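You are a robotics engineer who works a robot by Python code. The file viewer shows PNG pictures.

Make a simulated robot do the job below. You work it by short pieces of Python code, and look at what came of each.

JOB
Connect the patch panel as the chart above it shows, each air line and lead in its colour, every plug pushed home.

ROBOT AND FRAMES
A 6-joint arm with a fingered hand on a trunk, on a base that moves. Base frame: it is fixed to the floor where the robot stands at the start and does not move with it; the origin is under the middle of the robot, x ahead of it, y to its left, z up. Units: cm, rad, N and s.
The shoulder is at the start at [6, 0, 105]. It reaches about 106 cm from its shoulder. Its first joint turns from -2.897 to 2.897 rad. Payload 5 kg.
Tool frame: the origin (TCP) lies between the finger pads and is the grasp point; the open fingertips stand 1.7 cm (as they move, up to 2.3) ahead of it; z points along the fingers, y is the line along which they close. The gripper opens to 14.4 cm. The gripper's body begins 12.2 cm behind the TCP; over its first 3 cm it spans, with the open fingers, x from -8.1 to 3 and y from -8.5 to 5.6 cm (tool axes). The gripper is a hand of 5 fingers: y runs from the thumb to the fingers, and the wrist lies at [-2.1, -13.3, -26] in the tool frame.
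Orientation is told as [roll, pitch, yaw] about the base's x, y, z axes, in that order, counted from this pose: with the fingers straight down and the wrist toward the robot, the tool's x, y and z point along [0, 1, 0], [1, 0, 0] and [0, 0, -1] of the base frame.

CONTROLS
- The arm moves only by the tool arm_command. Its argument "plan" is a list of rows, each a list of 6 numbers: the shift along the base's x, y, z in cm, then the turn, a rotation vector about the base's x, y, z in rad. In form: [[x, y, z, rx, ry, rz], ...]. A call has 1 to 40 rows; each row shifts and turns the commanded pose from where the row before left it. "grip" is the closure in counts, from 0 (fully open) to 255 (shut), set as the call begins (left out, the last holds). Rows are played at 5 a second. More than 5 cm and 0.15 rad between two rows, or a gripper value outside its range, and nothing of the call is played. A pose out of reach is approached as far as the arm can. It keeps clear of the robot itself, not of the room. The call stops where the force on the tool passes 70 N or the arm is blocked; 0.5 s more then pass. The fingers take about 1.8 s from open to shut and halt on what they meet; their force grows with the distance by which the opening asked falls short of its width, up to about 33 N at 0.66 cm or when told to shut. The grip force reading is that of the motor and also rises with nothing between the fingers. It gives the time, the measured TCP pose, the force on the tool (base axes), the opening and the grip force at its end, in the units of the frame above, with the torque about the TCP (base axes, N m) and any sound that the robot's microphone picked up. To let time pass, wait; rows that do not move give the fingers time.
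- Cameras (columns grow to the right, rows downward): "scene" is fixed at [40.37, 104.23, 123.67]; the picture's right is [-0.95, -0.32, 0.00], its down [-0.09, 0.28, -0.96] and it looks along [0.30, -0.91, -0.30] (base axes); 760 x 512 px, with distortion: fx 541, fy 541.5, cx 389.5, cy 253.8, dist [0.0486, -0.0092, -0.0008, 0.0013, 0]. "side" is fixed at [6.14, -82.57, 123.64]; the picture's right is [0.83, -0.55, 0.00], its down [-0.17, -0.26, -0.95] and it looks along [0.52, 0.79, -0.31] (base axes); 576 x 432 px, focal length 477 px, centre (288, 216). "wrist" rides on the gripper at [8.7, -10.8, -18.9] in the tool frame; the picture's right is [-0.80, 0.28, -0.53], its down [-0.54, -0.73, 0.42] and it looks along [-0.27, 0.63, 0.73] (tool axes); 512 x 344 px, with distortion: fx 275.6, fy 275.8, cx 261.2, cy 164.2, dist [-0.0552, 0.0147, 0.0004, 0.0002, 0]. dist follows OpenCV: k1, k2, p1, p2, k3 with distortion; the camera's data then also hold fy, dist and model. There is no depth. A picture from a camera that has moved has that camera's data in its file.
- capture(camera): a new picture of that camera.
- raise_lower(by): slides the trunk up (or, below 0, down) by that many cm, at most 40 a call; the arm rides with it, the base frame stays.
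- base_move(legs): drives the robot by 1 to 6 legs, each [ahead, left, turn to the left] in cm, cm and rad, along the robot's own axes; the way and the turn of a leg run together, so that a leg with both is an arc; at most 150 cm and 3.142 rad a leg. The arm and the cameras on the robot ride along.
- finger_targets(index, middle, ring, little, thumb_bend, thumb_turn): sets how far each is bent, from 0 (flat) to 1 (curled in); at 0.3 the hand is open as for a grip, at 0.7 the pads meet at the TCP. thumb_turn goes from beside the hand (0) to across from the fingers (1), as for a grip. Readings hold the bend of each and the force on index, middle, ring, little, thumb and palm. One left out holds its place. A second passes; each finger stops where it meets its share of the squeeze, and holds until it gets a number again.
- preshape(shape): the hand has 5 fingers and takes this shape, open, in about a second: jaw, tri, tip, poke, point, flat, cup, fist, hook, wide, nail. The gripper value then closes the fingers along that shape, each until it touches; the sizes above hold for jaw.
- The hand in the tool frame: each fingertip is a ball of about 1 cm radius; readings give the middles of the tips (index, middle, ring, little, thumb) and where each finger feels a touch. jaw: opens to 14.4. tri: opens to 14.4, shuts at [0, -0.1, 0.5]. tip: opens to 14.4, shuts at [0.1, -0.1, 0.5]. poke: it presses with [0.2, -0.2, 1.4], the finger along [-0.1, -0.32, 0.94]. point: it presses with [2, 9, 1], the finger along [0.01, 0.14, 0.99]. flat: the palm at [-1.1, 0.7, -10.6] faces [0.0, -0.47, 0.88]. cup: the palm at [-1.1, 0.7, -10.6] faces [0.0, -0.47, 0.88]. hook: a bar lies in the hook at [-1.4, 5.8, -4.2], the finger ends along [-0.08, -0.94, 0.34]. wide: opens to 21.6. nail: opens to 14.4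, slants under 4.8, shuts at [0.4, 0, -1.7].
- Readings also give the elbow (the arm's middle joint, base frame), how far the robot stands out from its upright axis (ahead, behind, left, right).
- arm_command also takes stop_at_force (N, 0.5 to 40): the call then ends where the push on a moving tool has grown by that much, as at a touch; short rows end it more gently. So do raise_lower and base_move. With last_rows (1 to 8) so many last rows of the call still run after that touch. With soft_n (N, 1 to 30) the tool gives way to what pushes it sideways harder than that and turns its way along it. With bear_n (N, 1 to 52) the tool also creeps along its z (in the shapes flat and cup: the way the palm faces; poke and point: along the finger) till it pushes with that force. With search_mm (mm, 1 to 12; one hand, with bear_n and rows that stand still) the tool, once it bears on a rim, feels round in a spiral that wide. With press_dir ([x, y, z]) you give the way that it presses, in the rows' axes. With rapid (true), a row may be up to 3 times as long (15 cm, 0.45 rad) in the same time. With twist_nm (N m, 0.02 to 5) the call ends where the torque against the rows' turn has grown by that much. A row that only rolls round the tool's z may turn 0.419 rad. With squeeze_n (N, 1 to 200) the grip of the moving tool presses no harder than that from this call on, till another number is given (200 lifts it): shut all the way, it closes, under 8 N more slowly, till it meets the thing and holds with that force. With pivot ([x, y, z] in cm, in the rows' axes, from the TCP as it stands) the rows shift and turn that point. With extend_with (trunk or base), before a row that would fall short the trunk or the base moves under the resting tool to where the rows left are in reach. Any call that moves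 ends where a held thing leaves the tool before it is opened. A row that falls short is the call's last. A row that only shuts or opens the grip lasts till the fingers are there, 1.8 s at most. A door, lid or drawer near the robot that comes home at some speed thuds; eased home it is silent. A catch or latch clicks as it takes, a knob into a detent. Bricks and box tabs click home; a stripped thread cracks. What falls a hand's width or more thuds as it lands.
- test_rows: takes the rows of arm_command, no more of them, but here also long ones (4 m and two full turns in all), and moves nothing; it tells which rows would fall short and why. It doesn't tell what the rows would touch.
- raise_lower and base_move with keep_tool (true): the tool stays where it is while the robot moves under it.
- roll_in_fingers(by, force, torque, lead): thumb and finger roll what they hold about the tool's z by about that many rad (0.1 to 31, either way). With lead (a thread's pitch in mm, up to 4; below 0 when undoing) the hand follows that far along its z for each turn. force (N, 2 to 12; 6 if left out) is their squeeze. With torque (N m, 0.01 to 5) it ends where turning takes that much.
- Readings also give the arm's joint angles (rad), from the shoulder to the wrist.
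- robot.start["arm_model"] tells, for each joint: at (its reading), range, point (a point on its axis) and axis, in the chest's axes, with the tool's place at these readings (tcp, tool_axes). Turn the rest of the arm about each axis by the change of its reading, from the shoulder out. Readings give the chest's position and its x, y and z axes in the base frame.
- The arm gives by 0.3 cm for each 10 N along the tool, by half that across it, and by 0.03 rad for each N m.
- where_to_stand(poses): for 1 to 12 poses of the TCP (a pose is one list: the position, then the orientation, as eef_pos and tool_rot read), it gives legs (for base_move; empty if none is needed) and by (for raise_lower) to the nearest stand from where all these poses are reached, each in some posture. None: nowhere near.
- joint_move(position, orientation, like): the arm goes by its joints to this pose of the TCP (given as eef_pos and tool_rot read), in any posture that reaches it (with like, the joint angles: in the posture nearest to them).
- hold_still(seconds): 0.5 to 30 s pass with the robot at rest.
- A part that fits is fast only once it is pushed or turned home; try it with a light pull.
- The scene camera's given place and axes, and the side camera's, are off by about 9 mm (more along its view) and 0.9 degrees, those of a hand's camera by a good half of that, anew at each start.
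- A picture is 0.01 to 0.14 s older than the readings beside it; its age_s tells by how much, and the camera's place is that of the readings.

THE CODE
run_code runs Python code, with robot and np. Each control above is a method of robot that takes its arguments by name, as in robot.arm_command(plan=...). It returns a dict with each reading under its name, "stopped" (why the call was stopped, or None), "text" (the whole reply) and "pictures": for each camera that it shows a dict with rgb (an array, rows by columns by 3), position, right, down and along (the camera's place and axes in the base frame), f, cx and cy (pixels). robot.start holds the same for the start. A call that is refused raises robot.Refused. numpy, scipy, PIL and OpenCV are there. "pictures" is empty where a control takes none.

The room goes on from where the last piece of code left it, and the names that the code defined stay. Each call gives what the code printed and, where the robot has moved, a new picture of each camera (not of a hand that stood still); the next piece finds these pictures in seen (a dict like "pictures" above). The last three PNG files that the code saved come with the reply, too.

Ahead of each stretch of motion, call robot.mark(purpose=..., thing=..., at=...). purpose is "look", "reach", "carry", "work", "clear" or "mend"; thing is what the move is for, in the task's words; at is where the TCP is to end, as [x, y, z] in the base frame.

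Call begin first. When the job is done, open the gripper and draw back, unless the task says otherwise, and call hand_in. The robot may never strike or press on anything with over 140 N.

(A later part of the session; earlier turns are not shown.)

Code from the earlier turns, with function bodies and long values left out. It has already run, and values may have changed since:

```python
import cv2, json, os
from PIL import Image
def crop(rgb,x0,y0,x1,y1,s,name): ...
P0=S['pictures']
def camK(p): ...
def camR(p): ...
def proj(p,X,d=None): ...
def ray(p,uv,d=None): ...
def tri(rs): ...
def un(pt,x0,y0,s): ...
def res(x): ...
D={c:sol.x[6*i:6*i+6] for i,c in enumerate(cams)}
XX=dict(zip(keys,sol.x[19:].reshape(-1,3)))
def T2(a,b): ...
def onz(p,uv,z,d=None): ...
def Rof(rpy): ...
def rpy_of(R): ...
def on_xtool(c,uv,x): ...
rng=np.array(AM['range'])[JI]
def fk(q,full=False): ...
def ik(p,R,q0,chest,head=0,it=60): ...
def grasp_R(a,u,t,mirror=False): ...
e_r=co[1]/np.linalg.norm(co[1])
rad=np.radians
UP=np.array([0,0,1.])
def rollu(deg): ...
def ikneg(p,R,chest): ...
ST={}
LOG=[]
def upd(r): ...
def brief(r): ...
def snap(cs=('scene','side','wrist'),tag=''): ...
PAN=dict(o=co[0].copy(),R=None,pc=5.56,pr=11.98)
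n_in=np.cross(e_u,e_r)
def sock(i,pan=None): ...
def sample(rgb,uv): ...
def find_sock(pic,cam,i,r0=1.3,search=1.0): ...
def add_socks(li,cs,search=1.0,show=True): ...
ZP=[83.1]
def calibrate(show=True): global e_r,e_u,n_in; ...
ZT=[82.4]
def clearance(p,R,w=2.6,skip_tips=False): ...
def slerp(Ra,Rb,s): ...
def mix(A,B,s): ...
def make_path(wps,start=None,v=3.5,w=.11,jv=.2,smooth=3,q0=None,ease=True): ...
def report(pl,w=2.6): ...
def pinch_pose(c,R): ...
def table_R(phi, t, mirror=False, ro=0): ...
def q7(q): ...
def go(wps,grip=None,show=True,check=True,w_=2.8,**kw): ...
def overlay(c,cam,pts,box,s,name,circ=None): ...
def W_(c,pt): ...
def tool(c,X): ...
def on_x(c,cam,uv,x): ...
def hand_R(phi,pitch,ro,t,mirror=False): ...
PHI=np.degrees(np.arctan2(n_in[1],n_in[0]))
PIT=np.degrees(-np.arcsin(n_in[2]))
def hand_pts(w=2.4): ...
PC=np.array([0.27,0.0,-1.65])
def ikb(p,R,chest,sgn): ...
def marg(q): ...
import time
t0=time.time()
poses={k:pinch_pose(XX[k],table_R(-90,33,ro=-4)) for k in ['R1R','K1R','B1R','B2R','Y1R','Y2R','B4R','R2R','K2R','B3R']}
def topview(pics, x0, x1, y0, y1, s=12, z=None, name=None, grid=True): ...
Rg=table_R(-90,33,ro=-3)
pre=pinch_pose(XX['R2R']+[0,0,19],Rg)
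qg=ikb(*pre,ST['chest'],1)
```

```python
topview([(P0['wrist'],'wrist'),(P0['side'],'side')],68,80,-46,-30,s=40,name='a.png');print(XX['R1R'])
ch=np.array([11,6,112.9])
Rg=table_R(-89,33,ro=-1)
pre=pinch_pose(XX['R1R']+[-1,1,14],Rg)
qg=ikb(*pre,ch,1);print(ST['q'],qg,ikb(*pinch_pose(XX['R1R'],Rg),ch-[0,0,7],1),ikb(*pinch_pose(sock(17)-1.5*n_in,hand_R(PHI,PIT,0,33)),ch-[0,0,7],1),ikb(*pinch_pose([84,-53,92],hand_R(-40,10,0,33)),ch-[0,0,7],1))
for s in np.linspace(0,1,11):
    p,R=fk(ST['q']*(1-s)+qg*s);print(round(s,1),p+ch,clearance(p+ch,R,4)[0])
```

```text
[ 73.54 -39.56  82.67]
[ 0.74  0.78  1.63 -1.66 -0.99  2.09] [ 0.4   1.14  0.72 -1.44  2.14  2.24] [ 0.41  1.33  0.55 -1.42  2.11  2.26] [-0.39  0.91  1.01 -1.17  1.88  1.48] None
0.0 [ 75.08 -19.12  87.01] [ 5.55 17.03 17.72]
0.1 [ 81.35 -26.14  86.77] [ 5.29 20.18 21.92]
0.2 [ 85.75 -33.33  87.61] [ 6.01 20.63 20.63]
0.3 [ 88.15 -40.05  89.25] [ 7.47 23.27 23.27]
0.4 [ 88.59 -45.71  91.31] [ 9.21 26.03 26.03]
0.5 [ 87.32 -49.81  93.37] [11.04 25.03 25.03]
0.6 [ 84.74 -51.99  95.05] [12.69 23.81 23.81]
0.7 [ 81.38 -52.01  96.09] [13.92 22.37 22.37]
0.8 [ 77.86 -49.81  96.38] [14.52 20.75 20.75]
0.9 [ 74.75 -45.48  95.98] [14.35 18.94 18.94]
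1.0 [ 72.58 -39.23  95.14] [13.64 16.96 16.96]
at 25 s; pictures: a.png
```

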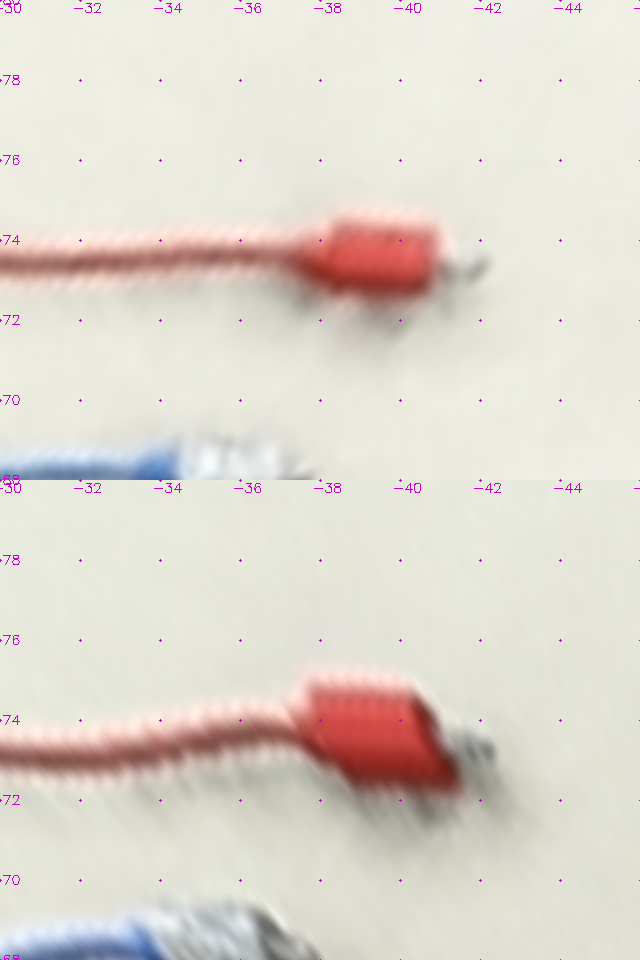

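```python
Rg=table_R(-93,33,ro=-1)
ch=np.array([12.5,0,106.])
for p_,a_ in [(XX['R1R'],(-93,0)),([75,-45,88],(-85,0)),([77,-51,92],(-60,10)),([79,-53,93],(-25,20)),([83,-40,96],(-10,25)),([81,-10,98],(0,30)),(sock(17)-1.5*n_in,(PHI,PIT))]:
    print(p_,ikb(*pinch_pose(p_,hand_R(*a_,0,33)),ch,1))
robot.mark(purpose="reach",thing="red lead, right plug",at=[73.5,-40.5,81.8])
r=upd(robot.base_move(legs=[[1.3,-33.5,0]]));brief(r);print(ST['chest'])
pre=pinch_pose(XX['R1R']+[-.5,.5,14],Rg)
qg=ikb(*pre,ST['chest'],1);print(qg)
cl=np.array([clearance(fk(ST['q']*(1-s)+qg*s)[0]+ST['chest'],fk(ST['q']*(1-s)+qg*s)[1],4)[0] for s in np.linspace(0,1,21)]).min(0);print(cl);assert cl.min()>3
def jmove(pose,q):
    r=upd(robot.joint_move(position=[float(x) for x in pose[0]],orientation=[float(x) for x in rpy_of(pose[1])],like=q7(q)));brief(r);print('   q',ST['q']);return r
r=jmove(pre,qg)
r=upd(robot.raise_lower(by=-7));brief(r)
c=snap(tag='preR1R')
topview([(c['wrist'],'wrist'),(c['side'],'side')],68,80,-46,-30,s=40,name='a.png');
```

```text
[ 73.54 -39.56  82.67] [ 0.35  1.21  0.78 -1.37  2.12  2.41]
[75, -45, 88] [ 0.4   1.17  0.72 -1.43  2.06  2.25]
[77, -51, 92] [ 0.49  1.02  0.83 -1.27  1.7   1.92]
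[79, -53, 93] [ 0.57  0.89  1.   -1.06  1.25  1.47]
[83, -40, 96] [ 0.4   0.73  1.18 -1.04  1.24  1.35]
[81, -10, 98] [-0.06  0.48  1.51 -1.11  1.46  1.49]
[83.16 19.15 89.54] [-0.47  0.96  0.93 -1.19  1.98  1.48]
t 27.6 p [76.51, -24.72, 86.94] rot [0.581, -0.006, -0.134] F [0.3, 0.6, 0.5] w 2.63 ff [0.0, 0.0, 0.0, 0.0, 0.0, 0.0] stop None
[ 12.52   0.21 112.98]
[ 0.35  1.07  0.86 -1.4   2.17  2.35]
[ 5.42 18.34 18.34]
t 33.5 p [72.99, -39.61, 95.23] rot [0.578, 0.014, 3.091] F [0.1, -0.2, -0.1] w 2.63 ff [0.0, 0.0, 0.0, 0.0, 0.1, 0.1] stop None
   q [ 0.34  1.06  0.86 -1.41  2.17  2.35]
t 34.9 p [73.11, -39.74, 88.19] rot [0.578, 0.014, 3.092] F [-1.2, 0.9, 0.0] w 2.63 ff [0.1, 0.1, 0.0, 0.1, 0.0, 0.1] stop None
at 35 s; pictures: scene, wrist, side, a.png
```

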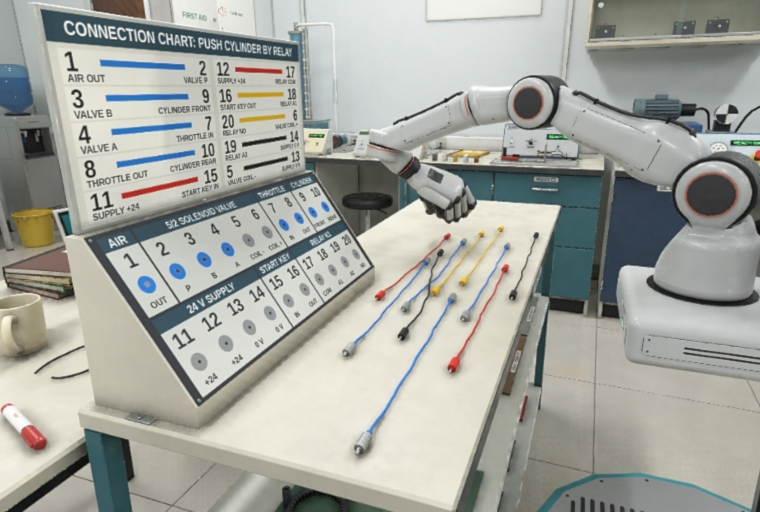

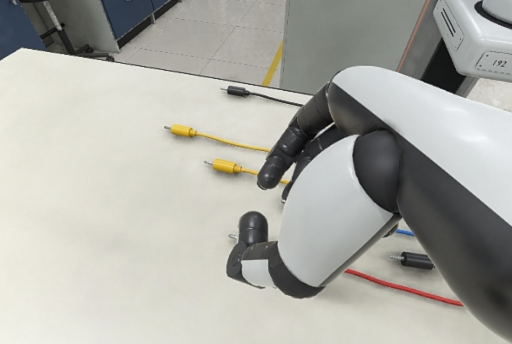

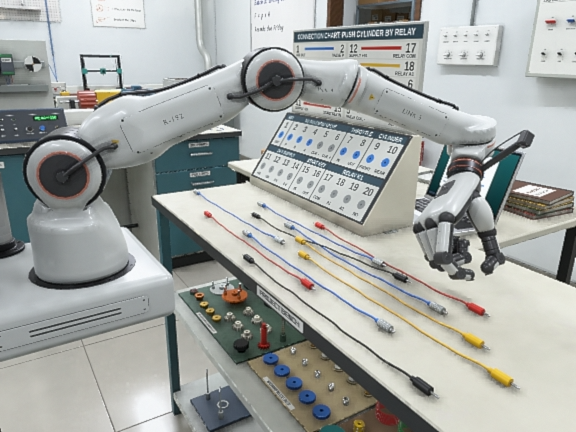

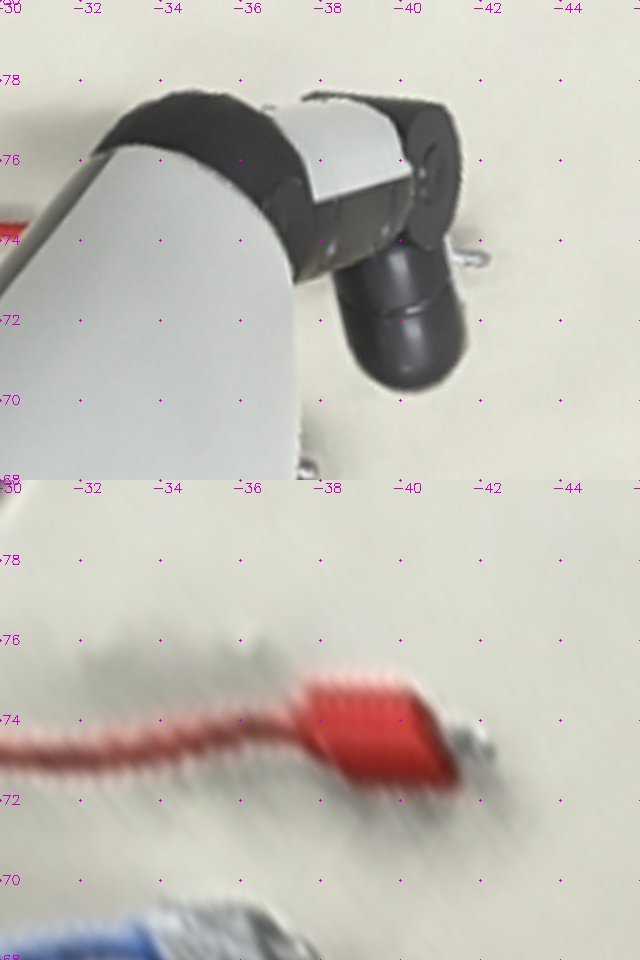

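```python
print(r['fingertips'])
tgt=np.array([73.6,-39.6,82.7])
r=go([pinch_pose(tgt+[0,0,1.2],Rg)],v=1.5,grip=215)
r=upd(robot.arm_command(plan=[[0,0,-.2,0,0,0]]*7,stop_at_force=3));brief(r);print(r['fingertips'],W_(ST,PC))
c=snap(tag='touchR1R')
overlay(c,'wrist',[],(190,150,330,280),7,'b.png');overlay(c,'side',[],(420,250,530,335),9,'c.png');
```

```text
[[0.42, 2.32, -1.64], [-1.27, -0.56, -6.74], [-3.65, -1.07, -7.76], [-5.13, -1.2, -8.77], [0.35, -2.55, -1.83]]
rows 5 ikerr 0.0000 clear(table,panel,chart) [ 0.88 18.27 18.27] 
 qmin [ 0.35  1.07  0.8  -1.41  2.1   2.34] qmax [ 0.35  1.18  0.85 -1.36  2.18  2.42] end [ 0.35  1.18  0.8  -1.36  2.1   2.42]
test: every row is in reach
fingertips at the last pose, as now bent (base frame): [[71.2, -39.6, 83.8], [74.3, -35.6, 87.2], [74.8, -33.1, 86.9], [75.1, -31.2, 86.9], [76.0, -39.7, 84.0]]
t 36.4 p [73.46, -40.21, 82.35] rot [0.575, 0.019, 3.089] F [0.5, -0.3, -0.4] w 2.14 ff [0.1, 0.1, 0.1, 0.0, 0.1, 0.0] stop None
   > joints allow a turn about the tool's z of: [0.698, -3.142]
   miss [-0.13  0.06 -0.02] [ 0.05 -0.09 -0.01] q [ 0.35  1.16  0.83 -1.34  2.09  2.44]
t 37.8 p [73.59, -40.16, 81.76] rot [0.573, 0.02, 3.091] F [0.6, 0.5, 0.3] w 2.14 ff [0.0, 0.0, 0.0, 0.0, 0.0, 0.0] stop stopped in row 5: the force on the tool changed by as much as was asked; the commanded pose now lies on the row's line, as far along as the tool got
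   > joints allow a turn about the tool's z of: [0.698, -3.142]
   > stopped in row 5: the force on the tool changed by as much as was asked; the commanded pose now lies on the row's line, as far along as the tool got
[[0.41, 2.13, -1.6], [-1.22, -0.61, -6.73], [-3.5, -1.03, -7.8], [-5.08, -1.22, -8.83], [0.31, -2.23, -1.7]] [ 73.59 -39.49  83.29]
at 38 s; pictures: scene, wrist, side, b.png, c.png
```

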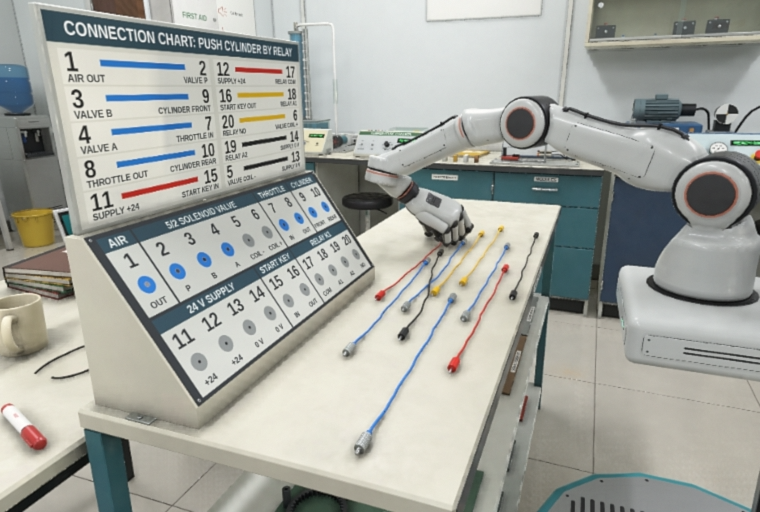

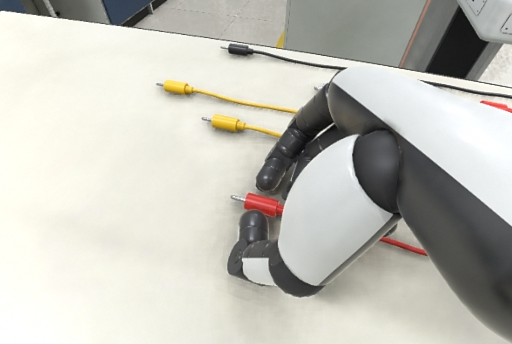

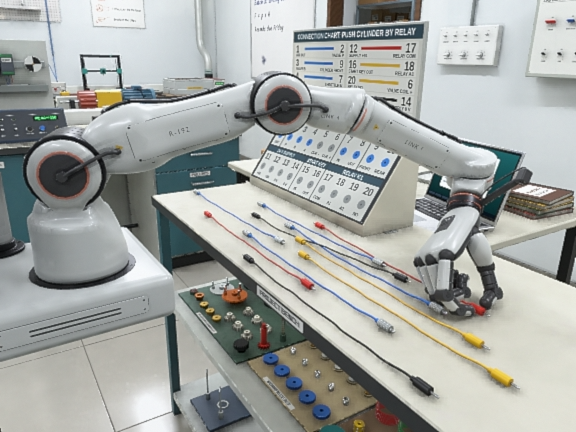

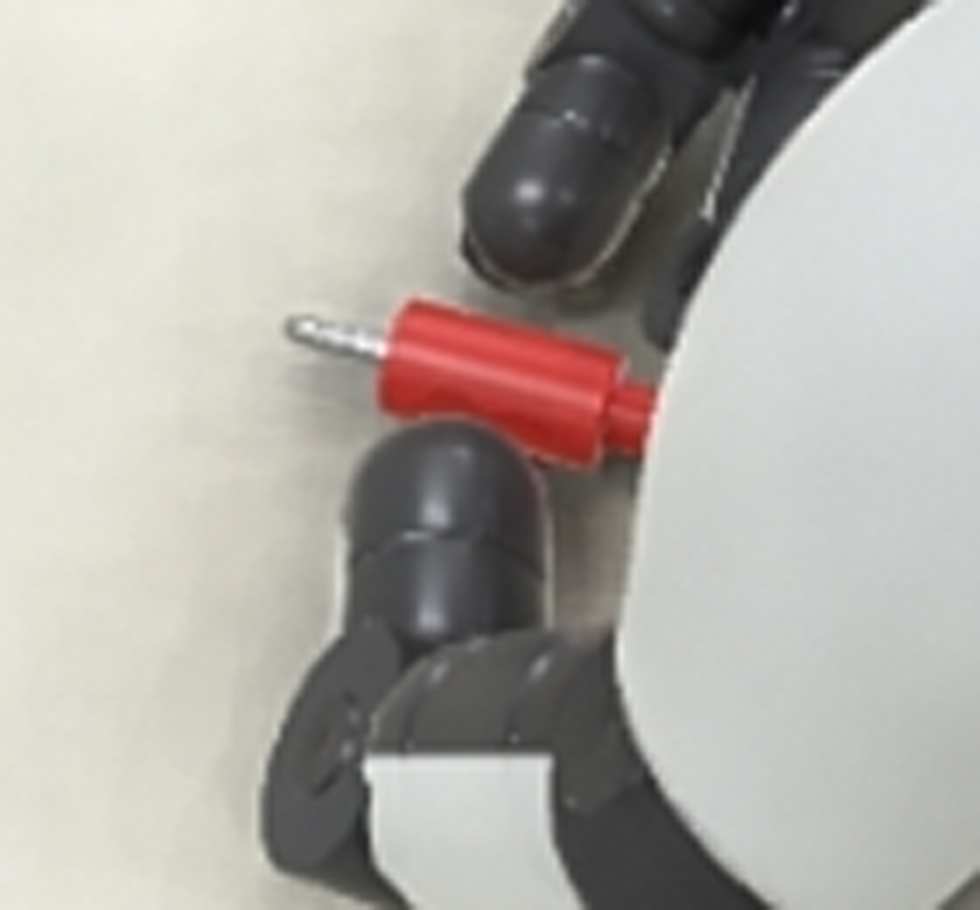

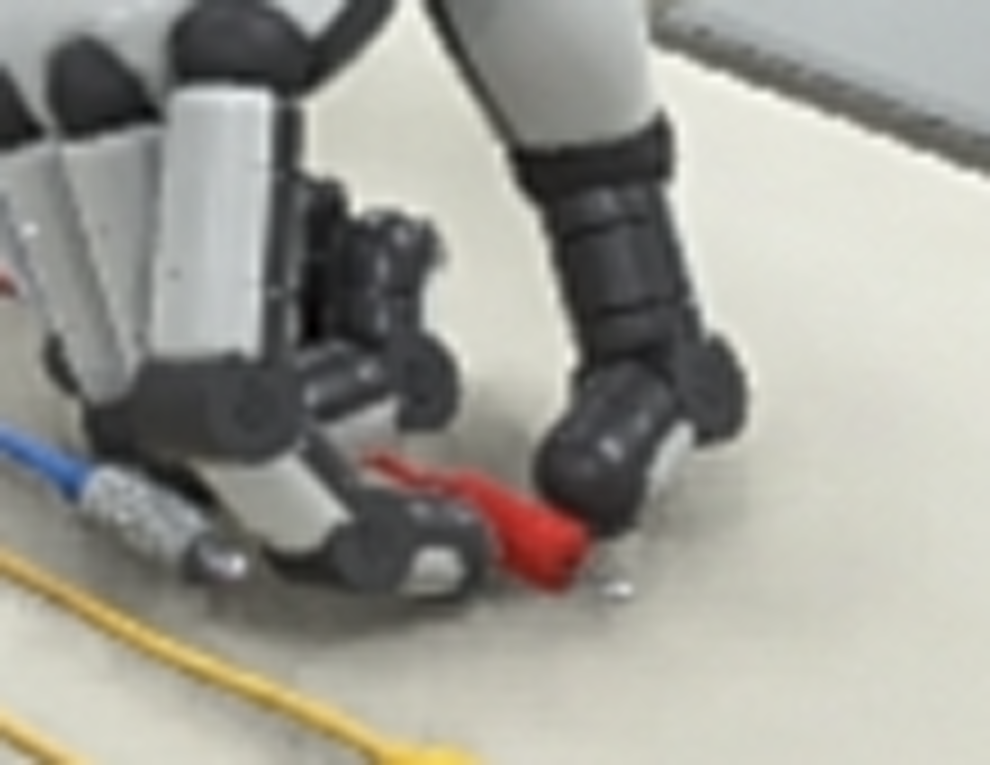

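```python
q=onz(c['wrist'],[un(p,190,150,7) for p in [(285,325),(393,355),(607,412)]],82.7,D['wrist']);print(q,np.degrees(np.arctan2(*(q[0]-q[2])[1::-1])))
q=onz(c['wrist'],[un(p,190,150,7) for p in [(515,325),(487,438)]],82.7,D['wrist']);print('dia',np.linalg.norm(q[0]-q[1]))
r=upd(robot.arm_command(plan=[[0]*6]*3,bear_n=3,press_dir=[0,0,-1]));brief(r);print(W_(ST,PC))
r=upd(robot.arm_command(plan=[[0]*6]*2,bear_n=3,press_dir=[0,0,-1],grip=255,squeeze_n=6));brief(r);print(r['fingertips'],W_(ST,PC))
c=snap(tag='gripR1R')
overlay(c,'wrist',[],(200,160,320,260),8,'b.png');overlay(c,'side',[],(440,280,510,330),12,'c.png');
```

```text
[[ 73.51 -42.13  82.7 ]
 [ 73.59 -40.79  82.7 ]
 [ 73.72 -38.22  82.7 ]] -92.98597169382361
dia 1.5462164481127212
t 38.6 p [73.57, -40.29, 81.63] rot [0.574, 0.017, 3.092] F [-1.1, 1.3, 4.1] w 2.2 ff [2.4, 0.0, 0.0, 0.1, 1.1, 0.0] stop None
   > mean force: [0.21, 0.03, 1.58]
   > touch: [[-0.29, 1.59, -0.67], -, -, -, [-0.3, -1.43, -0.64]]
   > joints allow a turn about the tool's z of: [0.698, -3.142]
[ 73.58 -39.62  83.16]
t 39.6 p [73.59, -40.33, 81.6] rot [0.575, 0.018, 3.09] F [-0.1, 0.1, 2.0] w 0.98 ff [1.9, 0.0, 0.0, 0.0, 1.6, 0.0] stop None
   > mean force: [-0.36, 0.25, 3.01]
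   > touch: [[-0.01, 1.23, -1.08], -, -, -, [0.0, -0.9, -1.06]]
   > joints allow a turn about the tool's z of: [0.698, -3.142]
[[0.5, 1.36, -1.59], [-1.22, -0.61, -6.73], [-3.52, -1.01, -7.86], [-5.08, -1.22, -8.83], [0.27, -1.68, -1.79]] [ 73.6  -39.66  83.13]
at 40 s; pictures: scene, wrist, side, b.png, c.png
```

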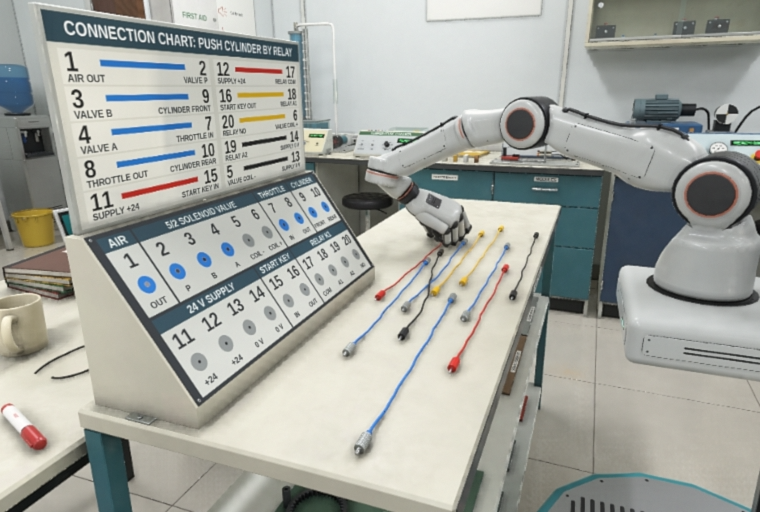

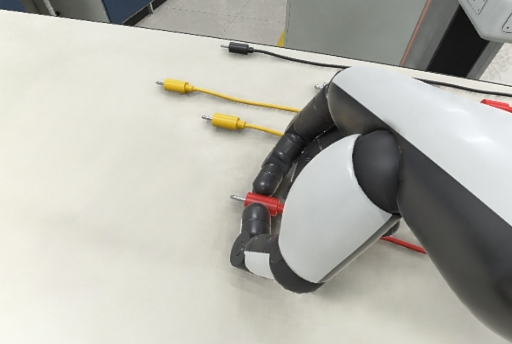

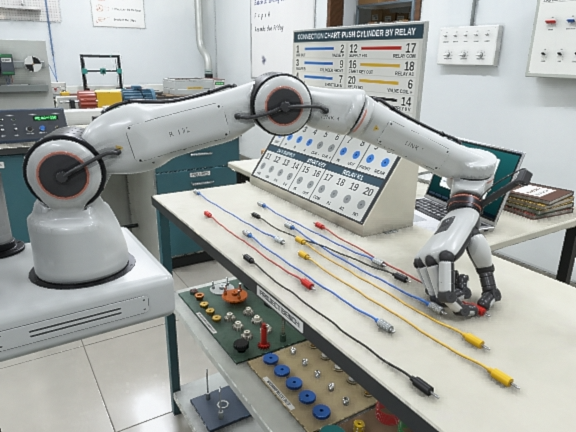

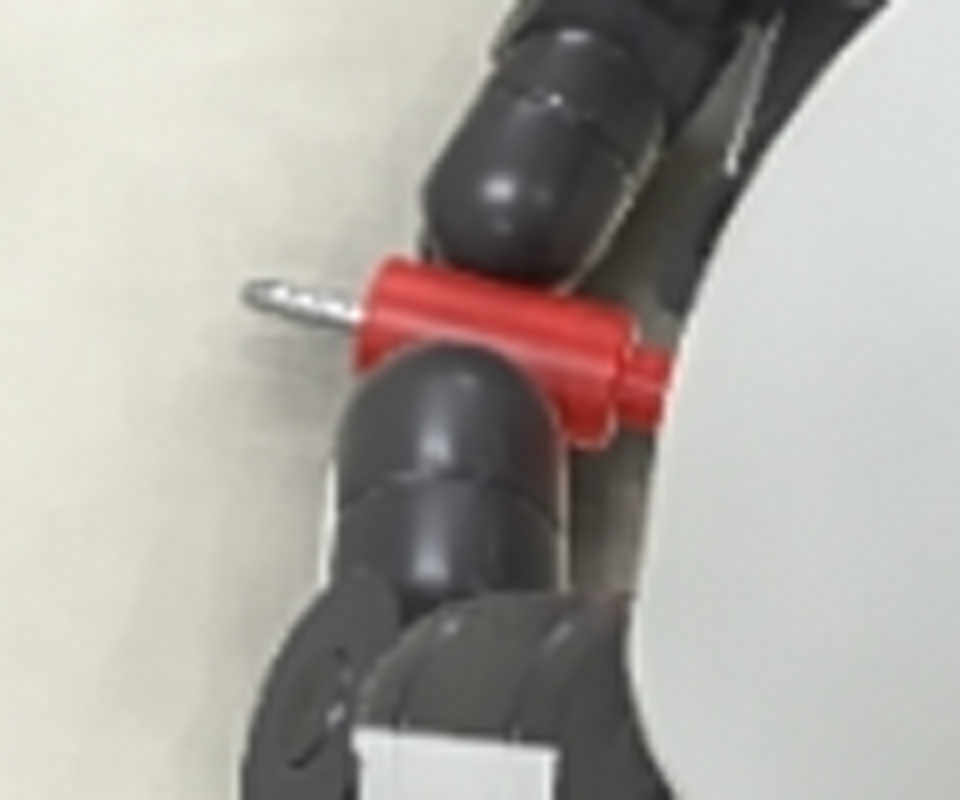

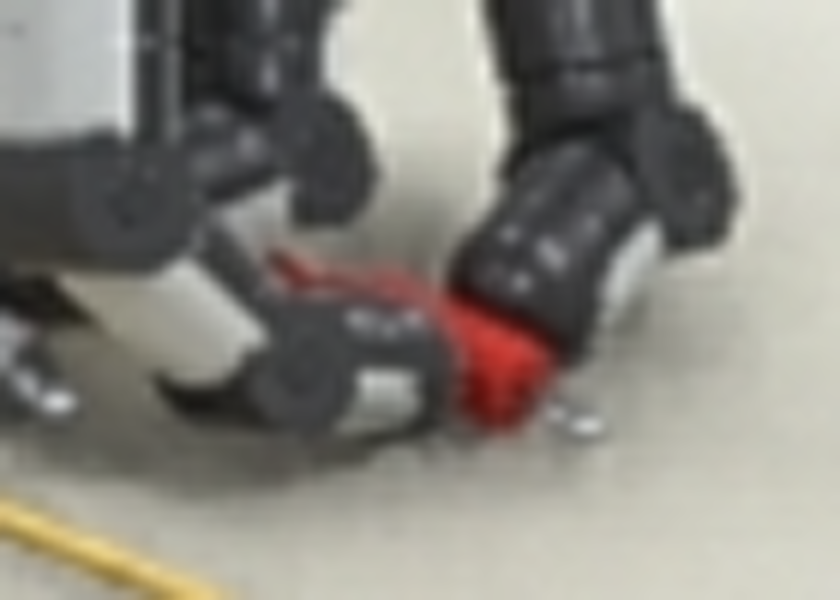

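```python
r=upd(robot.arm_command(plan=[[0]*6]*3,grip=255,squeeze_n=8));brief(r);print(r['fingertips'],r['grip_force'])
robot.mark(purpose="carry",thing="red lead plug to socket 17",at=[float(x) for x in sock(17)])
r=upd(robot.arm_command(plan=[[0,-.1,.8,0,0,0]]*3));brief(r);print(r['fingertips'],r['grip_force'])
c=snap(tag='liftR1R')
overlay(c,'wrist',[],(200,160,320,260),8,'b.png');overlay(c,'side',[],(440,265,510,320),12,'c.png');
```

```text
t 40.8 p [73.54, -40.28, 81.38] rot [0.575, 0.018, 3.09] F [0.2, 0.9, 1.2] w 0.91 ff [3.4, 0.0, 0.1, 0.1, 3.0, 0.0] stop None
   > mean force: [-0.18, -0.03, 1.82]
   > touch: [[0.11, 0.83, -1.33], -, -, -, [0.23, -0.79, -1.55]]
   > joints allow a turn about the tool's z of: [0.698, -3.142]
[[0.49, 1.3, -1.6], [-1.15, -0.47, -8.11], [-3.62, -0.78, -9.02], [-5.22, -0.86, -9.76], [0.27, -1.68, -1.79]] 3.5
t 41.9 p [73.52, -40.56, 83.82] rot [0.575, 0.018, 3.085] F [-0.4, 0.4, 0.3] w 0.91 ff [2.3, 0.0, 0.1, 0.1, 2.3, 0.0] stop None
   > touch: [[0.26, 0.55, -1.43], -, -, -, [0.19, -0.82, -1.56]]
   > joints allow a turn about the tool's z of: [0.698, -3.142]
[[0.54, 1.42, -1.62], [-1.24, -0.53, -7.87], [-3.56, -0.8, -8.84], [-5.15, -1.04, -9.57], [0.26, -1.63, -1.89]] 4.0
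at 42 s; pictures: scene, wrist, side, b.png, c.png
```

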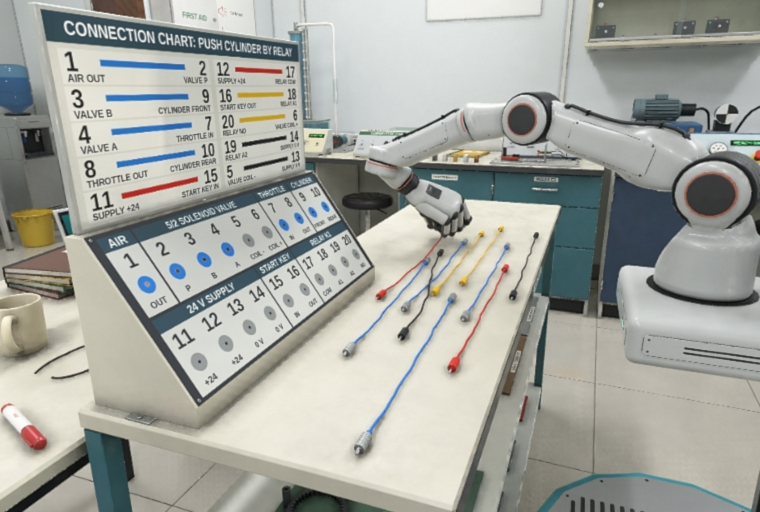

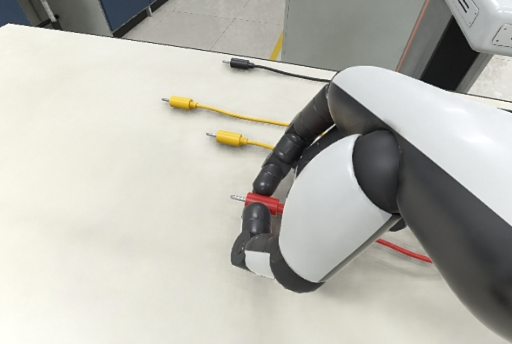

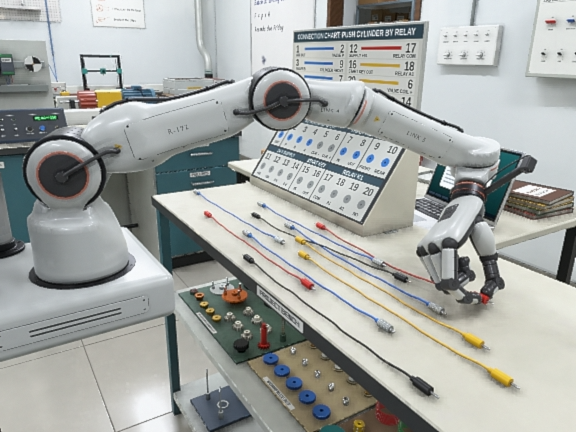

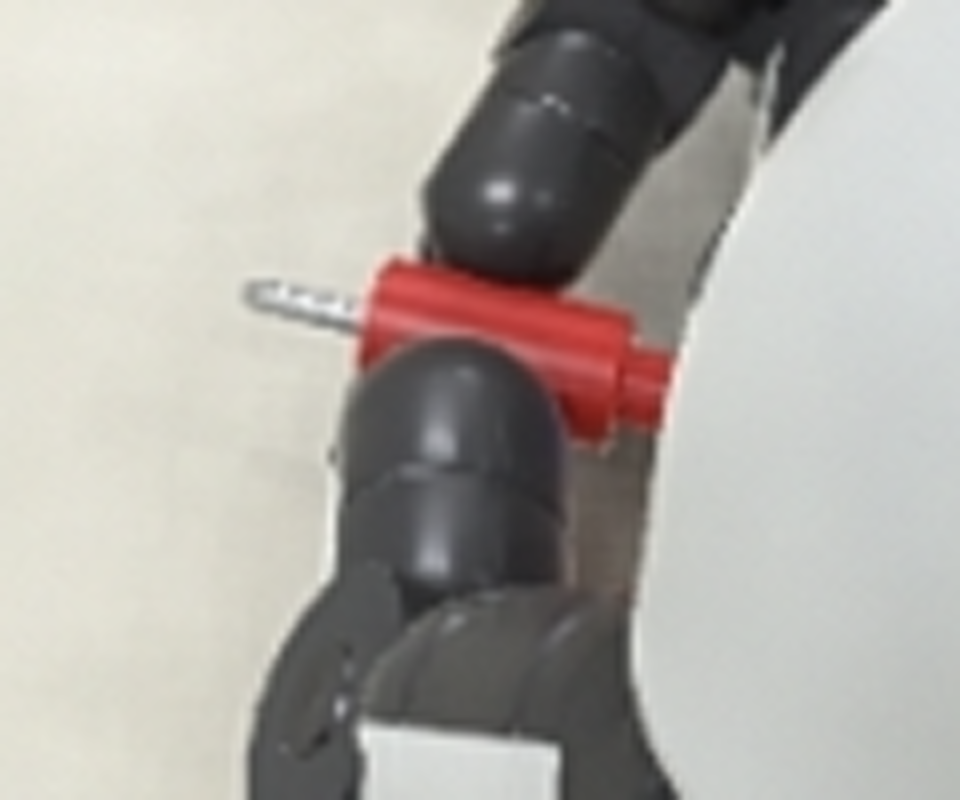

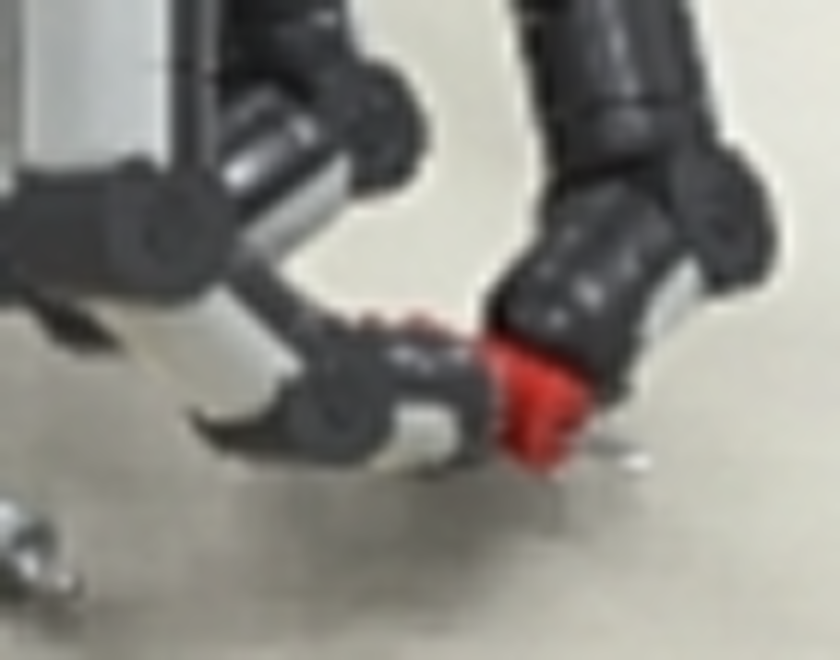

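```python
r=upd(robot.arm_command(plan=[[0,-.5,0,0,0,0]]*8,grip=255,squeeze_n=20));brief(r);print(r['fingertips'],r['grip_force'])
c=snap(tag='sq')
overlay(c,'wrist',[],(200,160,320,260),8,'b.png');overlay(c,'side',[],(450,270,530,330),12,'c.png');
```

```text
t 43.9 p [73.5, -44.57, 83.83] rot [0.57, 0.019, 3.083] F [-0.4, 0.4, -0.3] w 0.73 ff [6.2, 0.0, 0.1, 0.1, 6.4, 0.1] stop None
   > touch: [[0.3, 0.59, -1.43], -, -, -, [0.18, -0.65, -1.5]]
   > joints allow a turn about the tool's z of: [0.873, -3.142]
[[0.54, 1.28, -1.68], [-1.23, -0.23, -8.44], [-3.63, -0.6, -9.34], [-5.34, -0.79, -10.01], [0.26, -1.63, -1.89]] 9.3
at 44 s; pictures: scene, wrist, side, b.png, c.png
```

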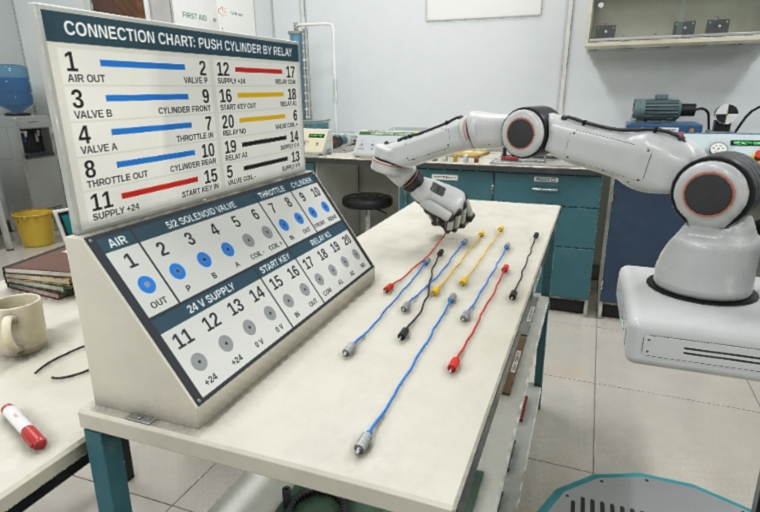

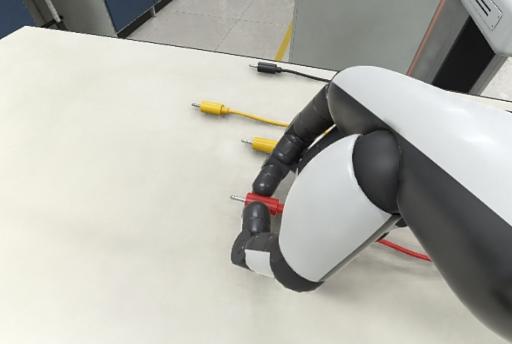

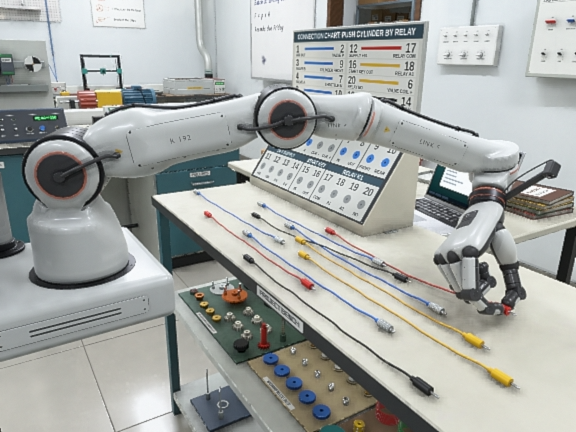

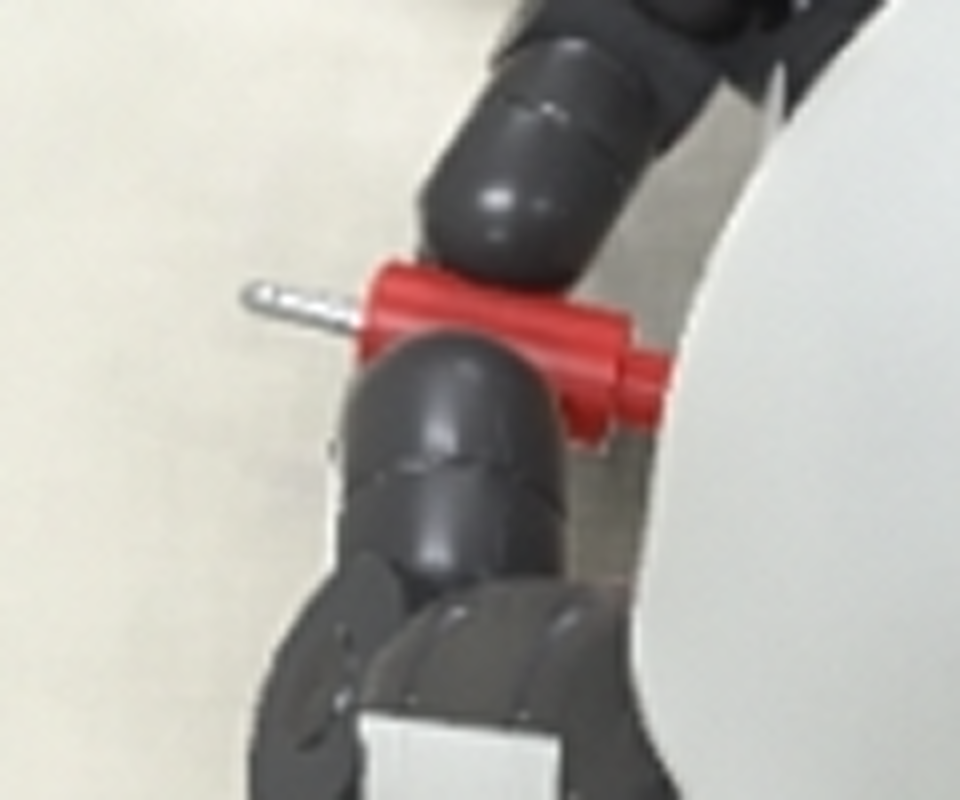

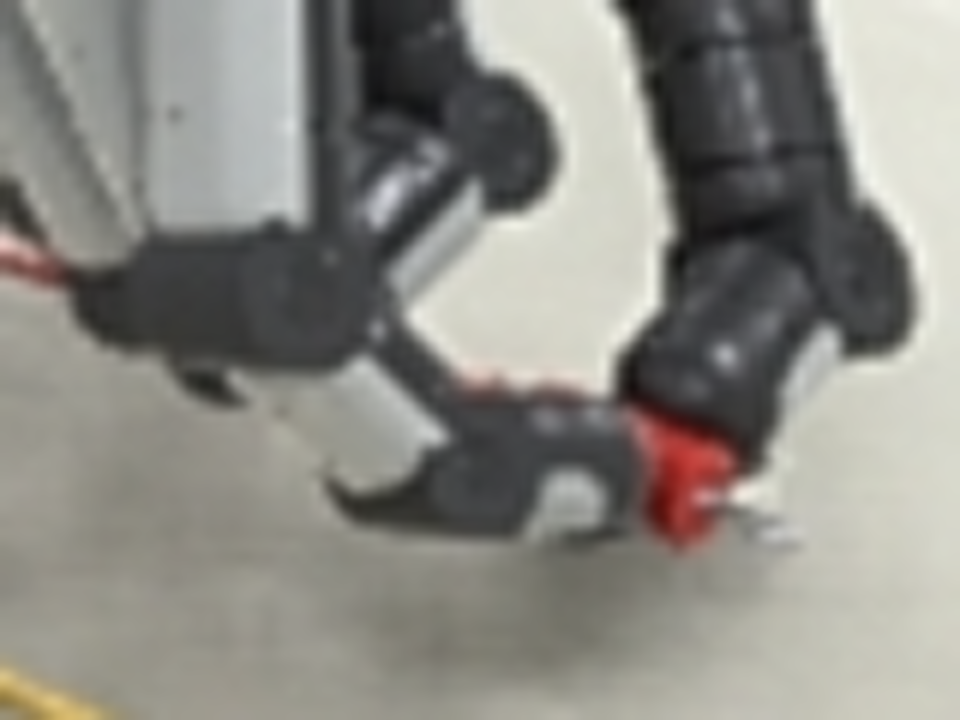

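```python
r=go([pinch_pose([74.5,-49,85.5],hand_R(-85,0,0,33)),pinch_pose([76.5,-53,87],hand_R(-60,3,0,33)),pinch_pose([79,-55,90],hand_R(-30,12,0,33))],grip=255,squeeze_n=200,v=2.5,w=.1,w_=1);print(r['fingertips'],r['grip_force'])
c=snap(tag='drag')
overlay(c,'wrist',[],(200,160,320,260),8,'b.png');topview([(c['scene'],'scene'),(c['side'],'side')],64,90,-58,14,s=14,name='a.png');
```

```text
rows 13 ikerr 0.0000 clear(table,panel,chart) [ 2.35 23.37 23.37] 
 qmin [ 0.41  0.9   0.6  -1.44  1.09  1.77] qmax [ 0.59  1.26  1.09 -1.11  2.18  2.27] end [ 0.59  0.9   1.09 -1.11  1.09  1.77]
test: every row is in reach
fingertips at the last pose, as now bent (base frame): [[78.6, -56.2, 90.1], [75.9, -52.9, 95.7], [73.8, -51.3, 95.8], [72.3, -50.2, 95.8], [79.8, -53.6, 90.2]]
t 46.9 p [79.25, -55.1, 88.41] rot [0.368, 0.002, -2.094] F [0.6, 0.2, 0.1] w 0.44 ff [20.7, 0.1, 0.0, 0.0, 20.3, 0.0] stop None
   > touch: [[0.38, 0.45, -1.03], -, -, -, [0.35, -0.68, -1.19]]
   > joints allow a turn about the tool's z of: [0.524, -0.873]
   miss [-0.04  0.07  0.05] [ 0.06 -0.13  0.02] q [ 0.59  0.89  1.1  -1.1   1.08  1.78]
[[0.54, 1.19, -1.65], [-1.19, -0.26, -8.37], [-3.63, -0.6, -9.34], [-5.34, -0.79, -10.01], [0.31, -1.47, -1.73]] 15.2
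at 47 s; pictures: scene, wrist, side, b.png, a.png
```

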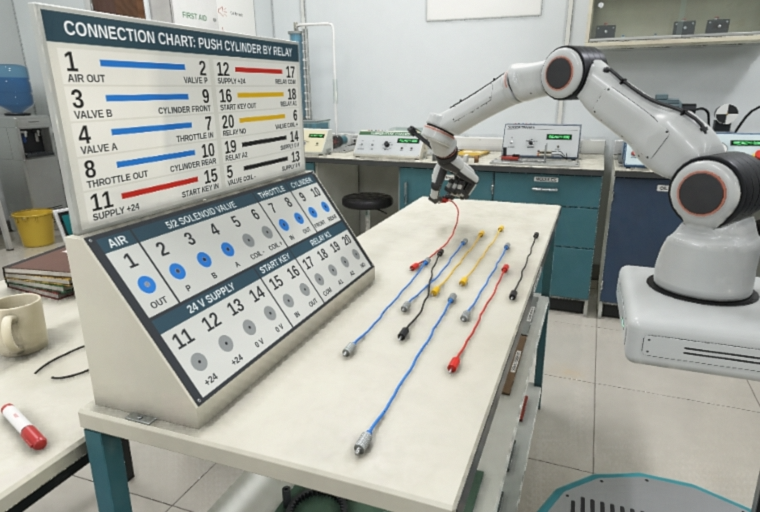

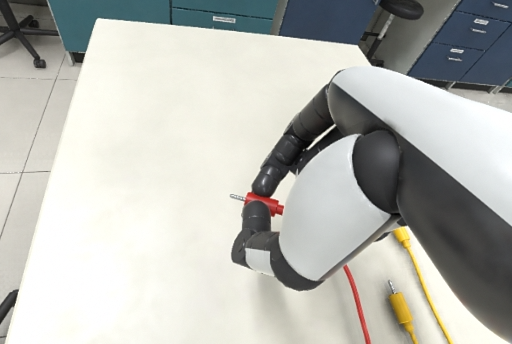

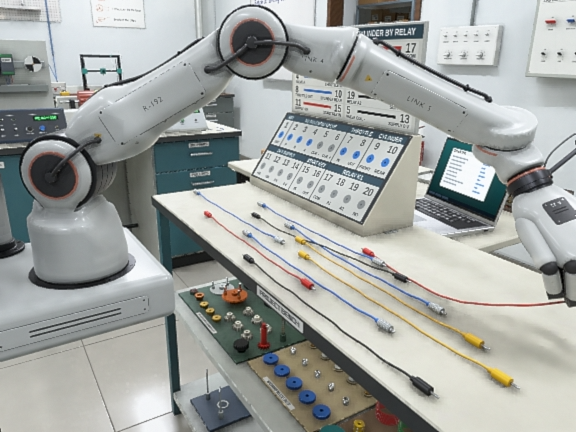

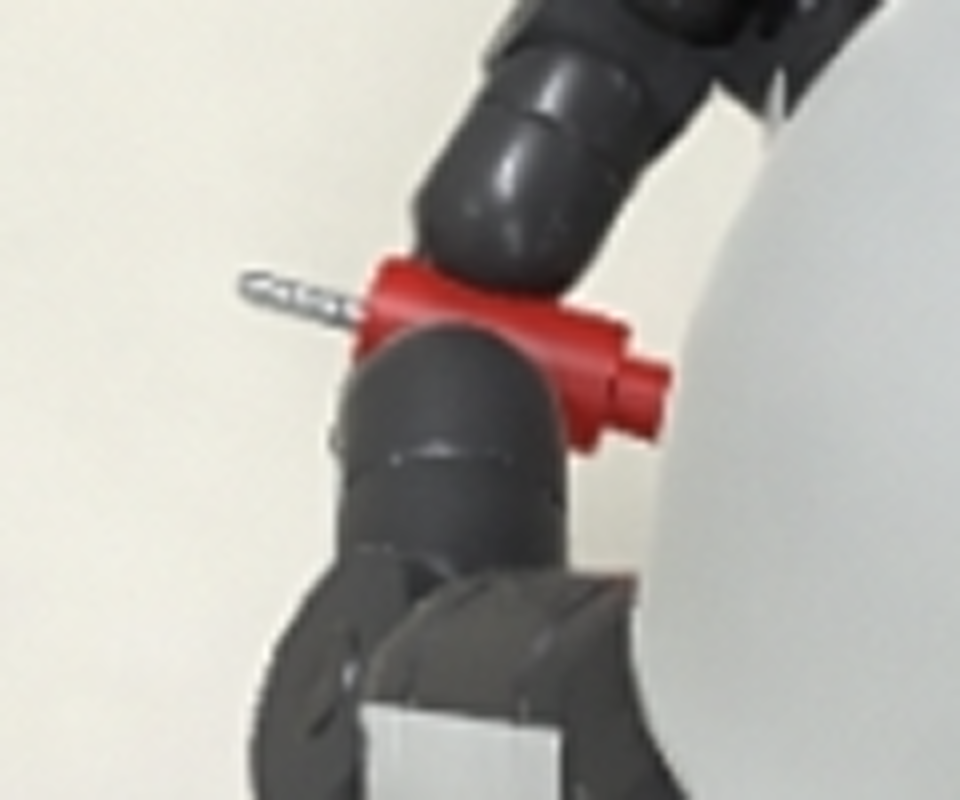

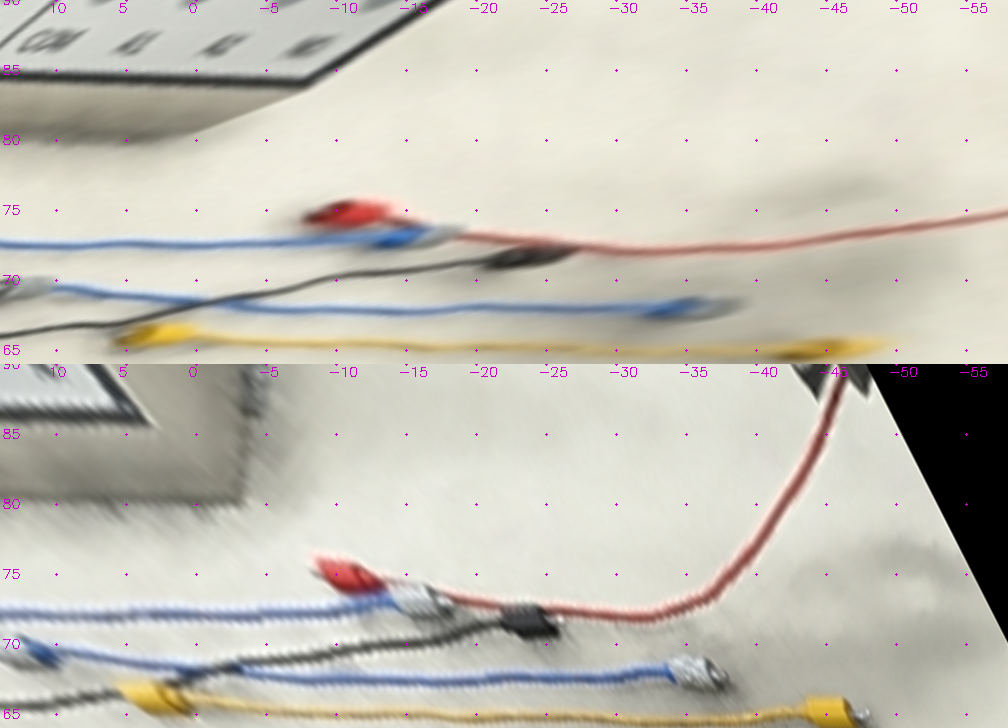

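```python
from scipy.optimize import minimize
NS=20;LC=44.1
LEN=np.r_[1.0,[LC/NS]*NS,1.1,2.4,1.25]   # node0,1 clamped | cord | relief, body, pin
def rod_step(X,clampA,clampB,par,Nf,it=250):
    Lg,mp,mu=par;EI=Lg**3
    n=len(X);wgt=np.r_[0,0,[LC/NS]*NS,mp/2,mp/2,0.02*mp];wgt=wgt[:n]
    radn=np.r_[.2,.2,[.2]*NS,.74,.74,.2]
    kb=np.r_[2*EI/(LC/NS),[EI/(LC/NS)]*(NS-1),2*EI/(LC/NS),[30*EI/(LC/NS)]*2]
    X0=X.copy();X=X.copy();X[:2]=clampA;free=slice(2,n)
    if clampB is not None:X[-4:]=clampB;free=slice(2,n-4)
    ks=6*EI/(LC/NS)**2+400;kc=300.;o=PAN['o'];nn=-n_in;fw=np.cross(UP,e_r);out={}
    def f(x):
        X[free]=x.reshape(-1,3);G=np.zeros_like(X)
        d=np.diff(X,axis=0);l=np.sqrt((d*d).sum(1));t=d/l[:,None]
        E=.5*ks*((l-LEN)**2).sum();gd=(ks*(l-LEN))[:,None]*t
        cs=(t[:-1]*t[1:]).sum(1);E+=(kb*(1-cs)).sum()
        gd[:-1]-=(kb/l[:-1])[:,None]*(t[1:]-cs[:,None]*t[:-1]);gd[1:]-=(kb/l[1:])[:,None]*(t[:-1]-cs[:,None]*t[1:])
        G[1:]+=gd;G[:-1]-=gd
        E+=wgt@X[:,2];G[:,2]+=wgt
        pen=np.maximum(0,ZT[0]+radn-X[:,2]);E+=.5*kc*pen@pen;G[:,2]-=kc*pen;out['N']=kc*pen
        Y=X-o;s_=Y@e_r;dd=np.c_[Y@nn,-9.55-Y@fw,s_-54.3,-4.2-s_];k=dd.argmax(1);pp=np.maximum(0,radn-dd.max(1));pp[:2]=0
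        E+=.5*kc*pp@pp;G-=kc*pp[:,None]*np.array([nn,-fw,e_r,-e_r])[k]
        dx=(X-X0)[:,:2];m=np.sqrt((dx*dx).sum(1)+.0009);E+=mu*Nf@m;G[:,:2]+=(mu*Nf/m)[:,None]*dx
        return E,G[free].ravel()
    s=minimize(f,X[free].ravel(),jac=True,method='L-BFGS-B',options=dict(maxiter=it,maxcor=25,ftol=1e-13,gtol=1e-3));f(s.x)
    return X,out['N']
def rod_init(cA,cB):
    u=(cB-cA)/np.linalg.norm(cB-cA);X=cA+u*1.15+np.r_[0,np.cumsum(LEN)][:,None]*u;X[:,2]=np.r_[[82.75]*2,[82.25]*NS,[82.75]*3];return X
def rod_run(X,traj,par,step=2.0,keep=None):
    # traj: list of (plug centre, pin direction)
    Nf=np.r_[0,0,[LC/NS]*NS,par[1]/2,par[1]/2,0]*(X[:,2]<82.9)
    for (c0,a0),(c1,a1) in zip(traj,traj[1:]):
        n=int(max(np.linalg.norm(c1-c0)/step,np.linalg.norm(a1-a0)/.15))+1
        for k in range(n):
            s=(k+1)/n;c_=c0*(1-s)+c1*s;a=a0*(1-s)+a1*s;a/=np.linalg.norm(a)
            X,N=rod_step(X,np.array([c_-1.15*a,c_-2.15*a]),None,par,Nf);Nf=.3*Nf+.7*np.minimum(N,3*par[1]+10)
        if keep is not None:keep.append(X.copy())
    return X
def adir(phi,pit):return np.array([np.cos(rad(phi))*np.cos(rad(pit)),np.sin(rad(phi))*np.cos(rad(pit)),-np.sin(rad(pit))])
def TJ(l):return [(np.array(p,float),adir(a,b)) for p,a,b in l]
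tr=TJ([([73.6,-39.6,82.75],-93,0),([73.5,-43.9,85],-93,0),([74.5,-49,85.2],-85,0),([76.5,-53,86.7],-60,3),([79,-55,89.7],-33,12)])
t0=time.time();ims=[];RX={}
for par,col in [((6,12,.6),(0,200,0)),((9,12,.6),(0,0,255)),((13,12,.6),(255,0,255))]:
    X=rod_run(rod_init(np.array([73.6,-39.6,82.75]),XX['R1L']),tr,par);RX[par]=X;print(par,X[-3:-1].mean(0),time.time()-t0)
def draw_rods(c,cam,rods,box,s,name):
    im,(x0,y0,s)=overlay(c,cam,[],box,s,None)
    for X,col in zip(rods,[(0,200,0),(0,0,255),(255,0,255),(0,0,0)]):
        for u in (proj(c[cam],X,D[cam])-[x0,y0]+.5)*s-.5:cv2.circle(im,(int(u[0]),int(u[1])),2,col,-1)
    Image.fromarray(im).save(name)
draw_rods(c,'scene',RX.values(),(390,185,490,285),7,'a.png');draw_rods(c,'side',RX.values(),(350,230,576,330),5,'b.png')
```

```text
(6, 12, 0.6) [75.42 -9.22 82.74] 0.3828463554382324
(9, 12, 0.6) [75.36 -9.95 82.76] 0.7724072933197021
(13, 12, 0.6) [ 75.25 -10.56  82.75] 1.160090684890747
at 47 s; pictures: a.png, b.png
```

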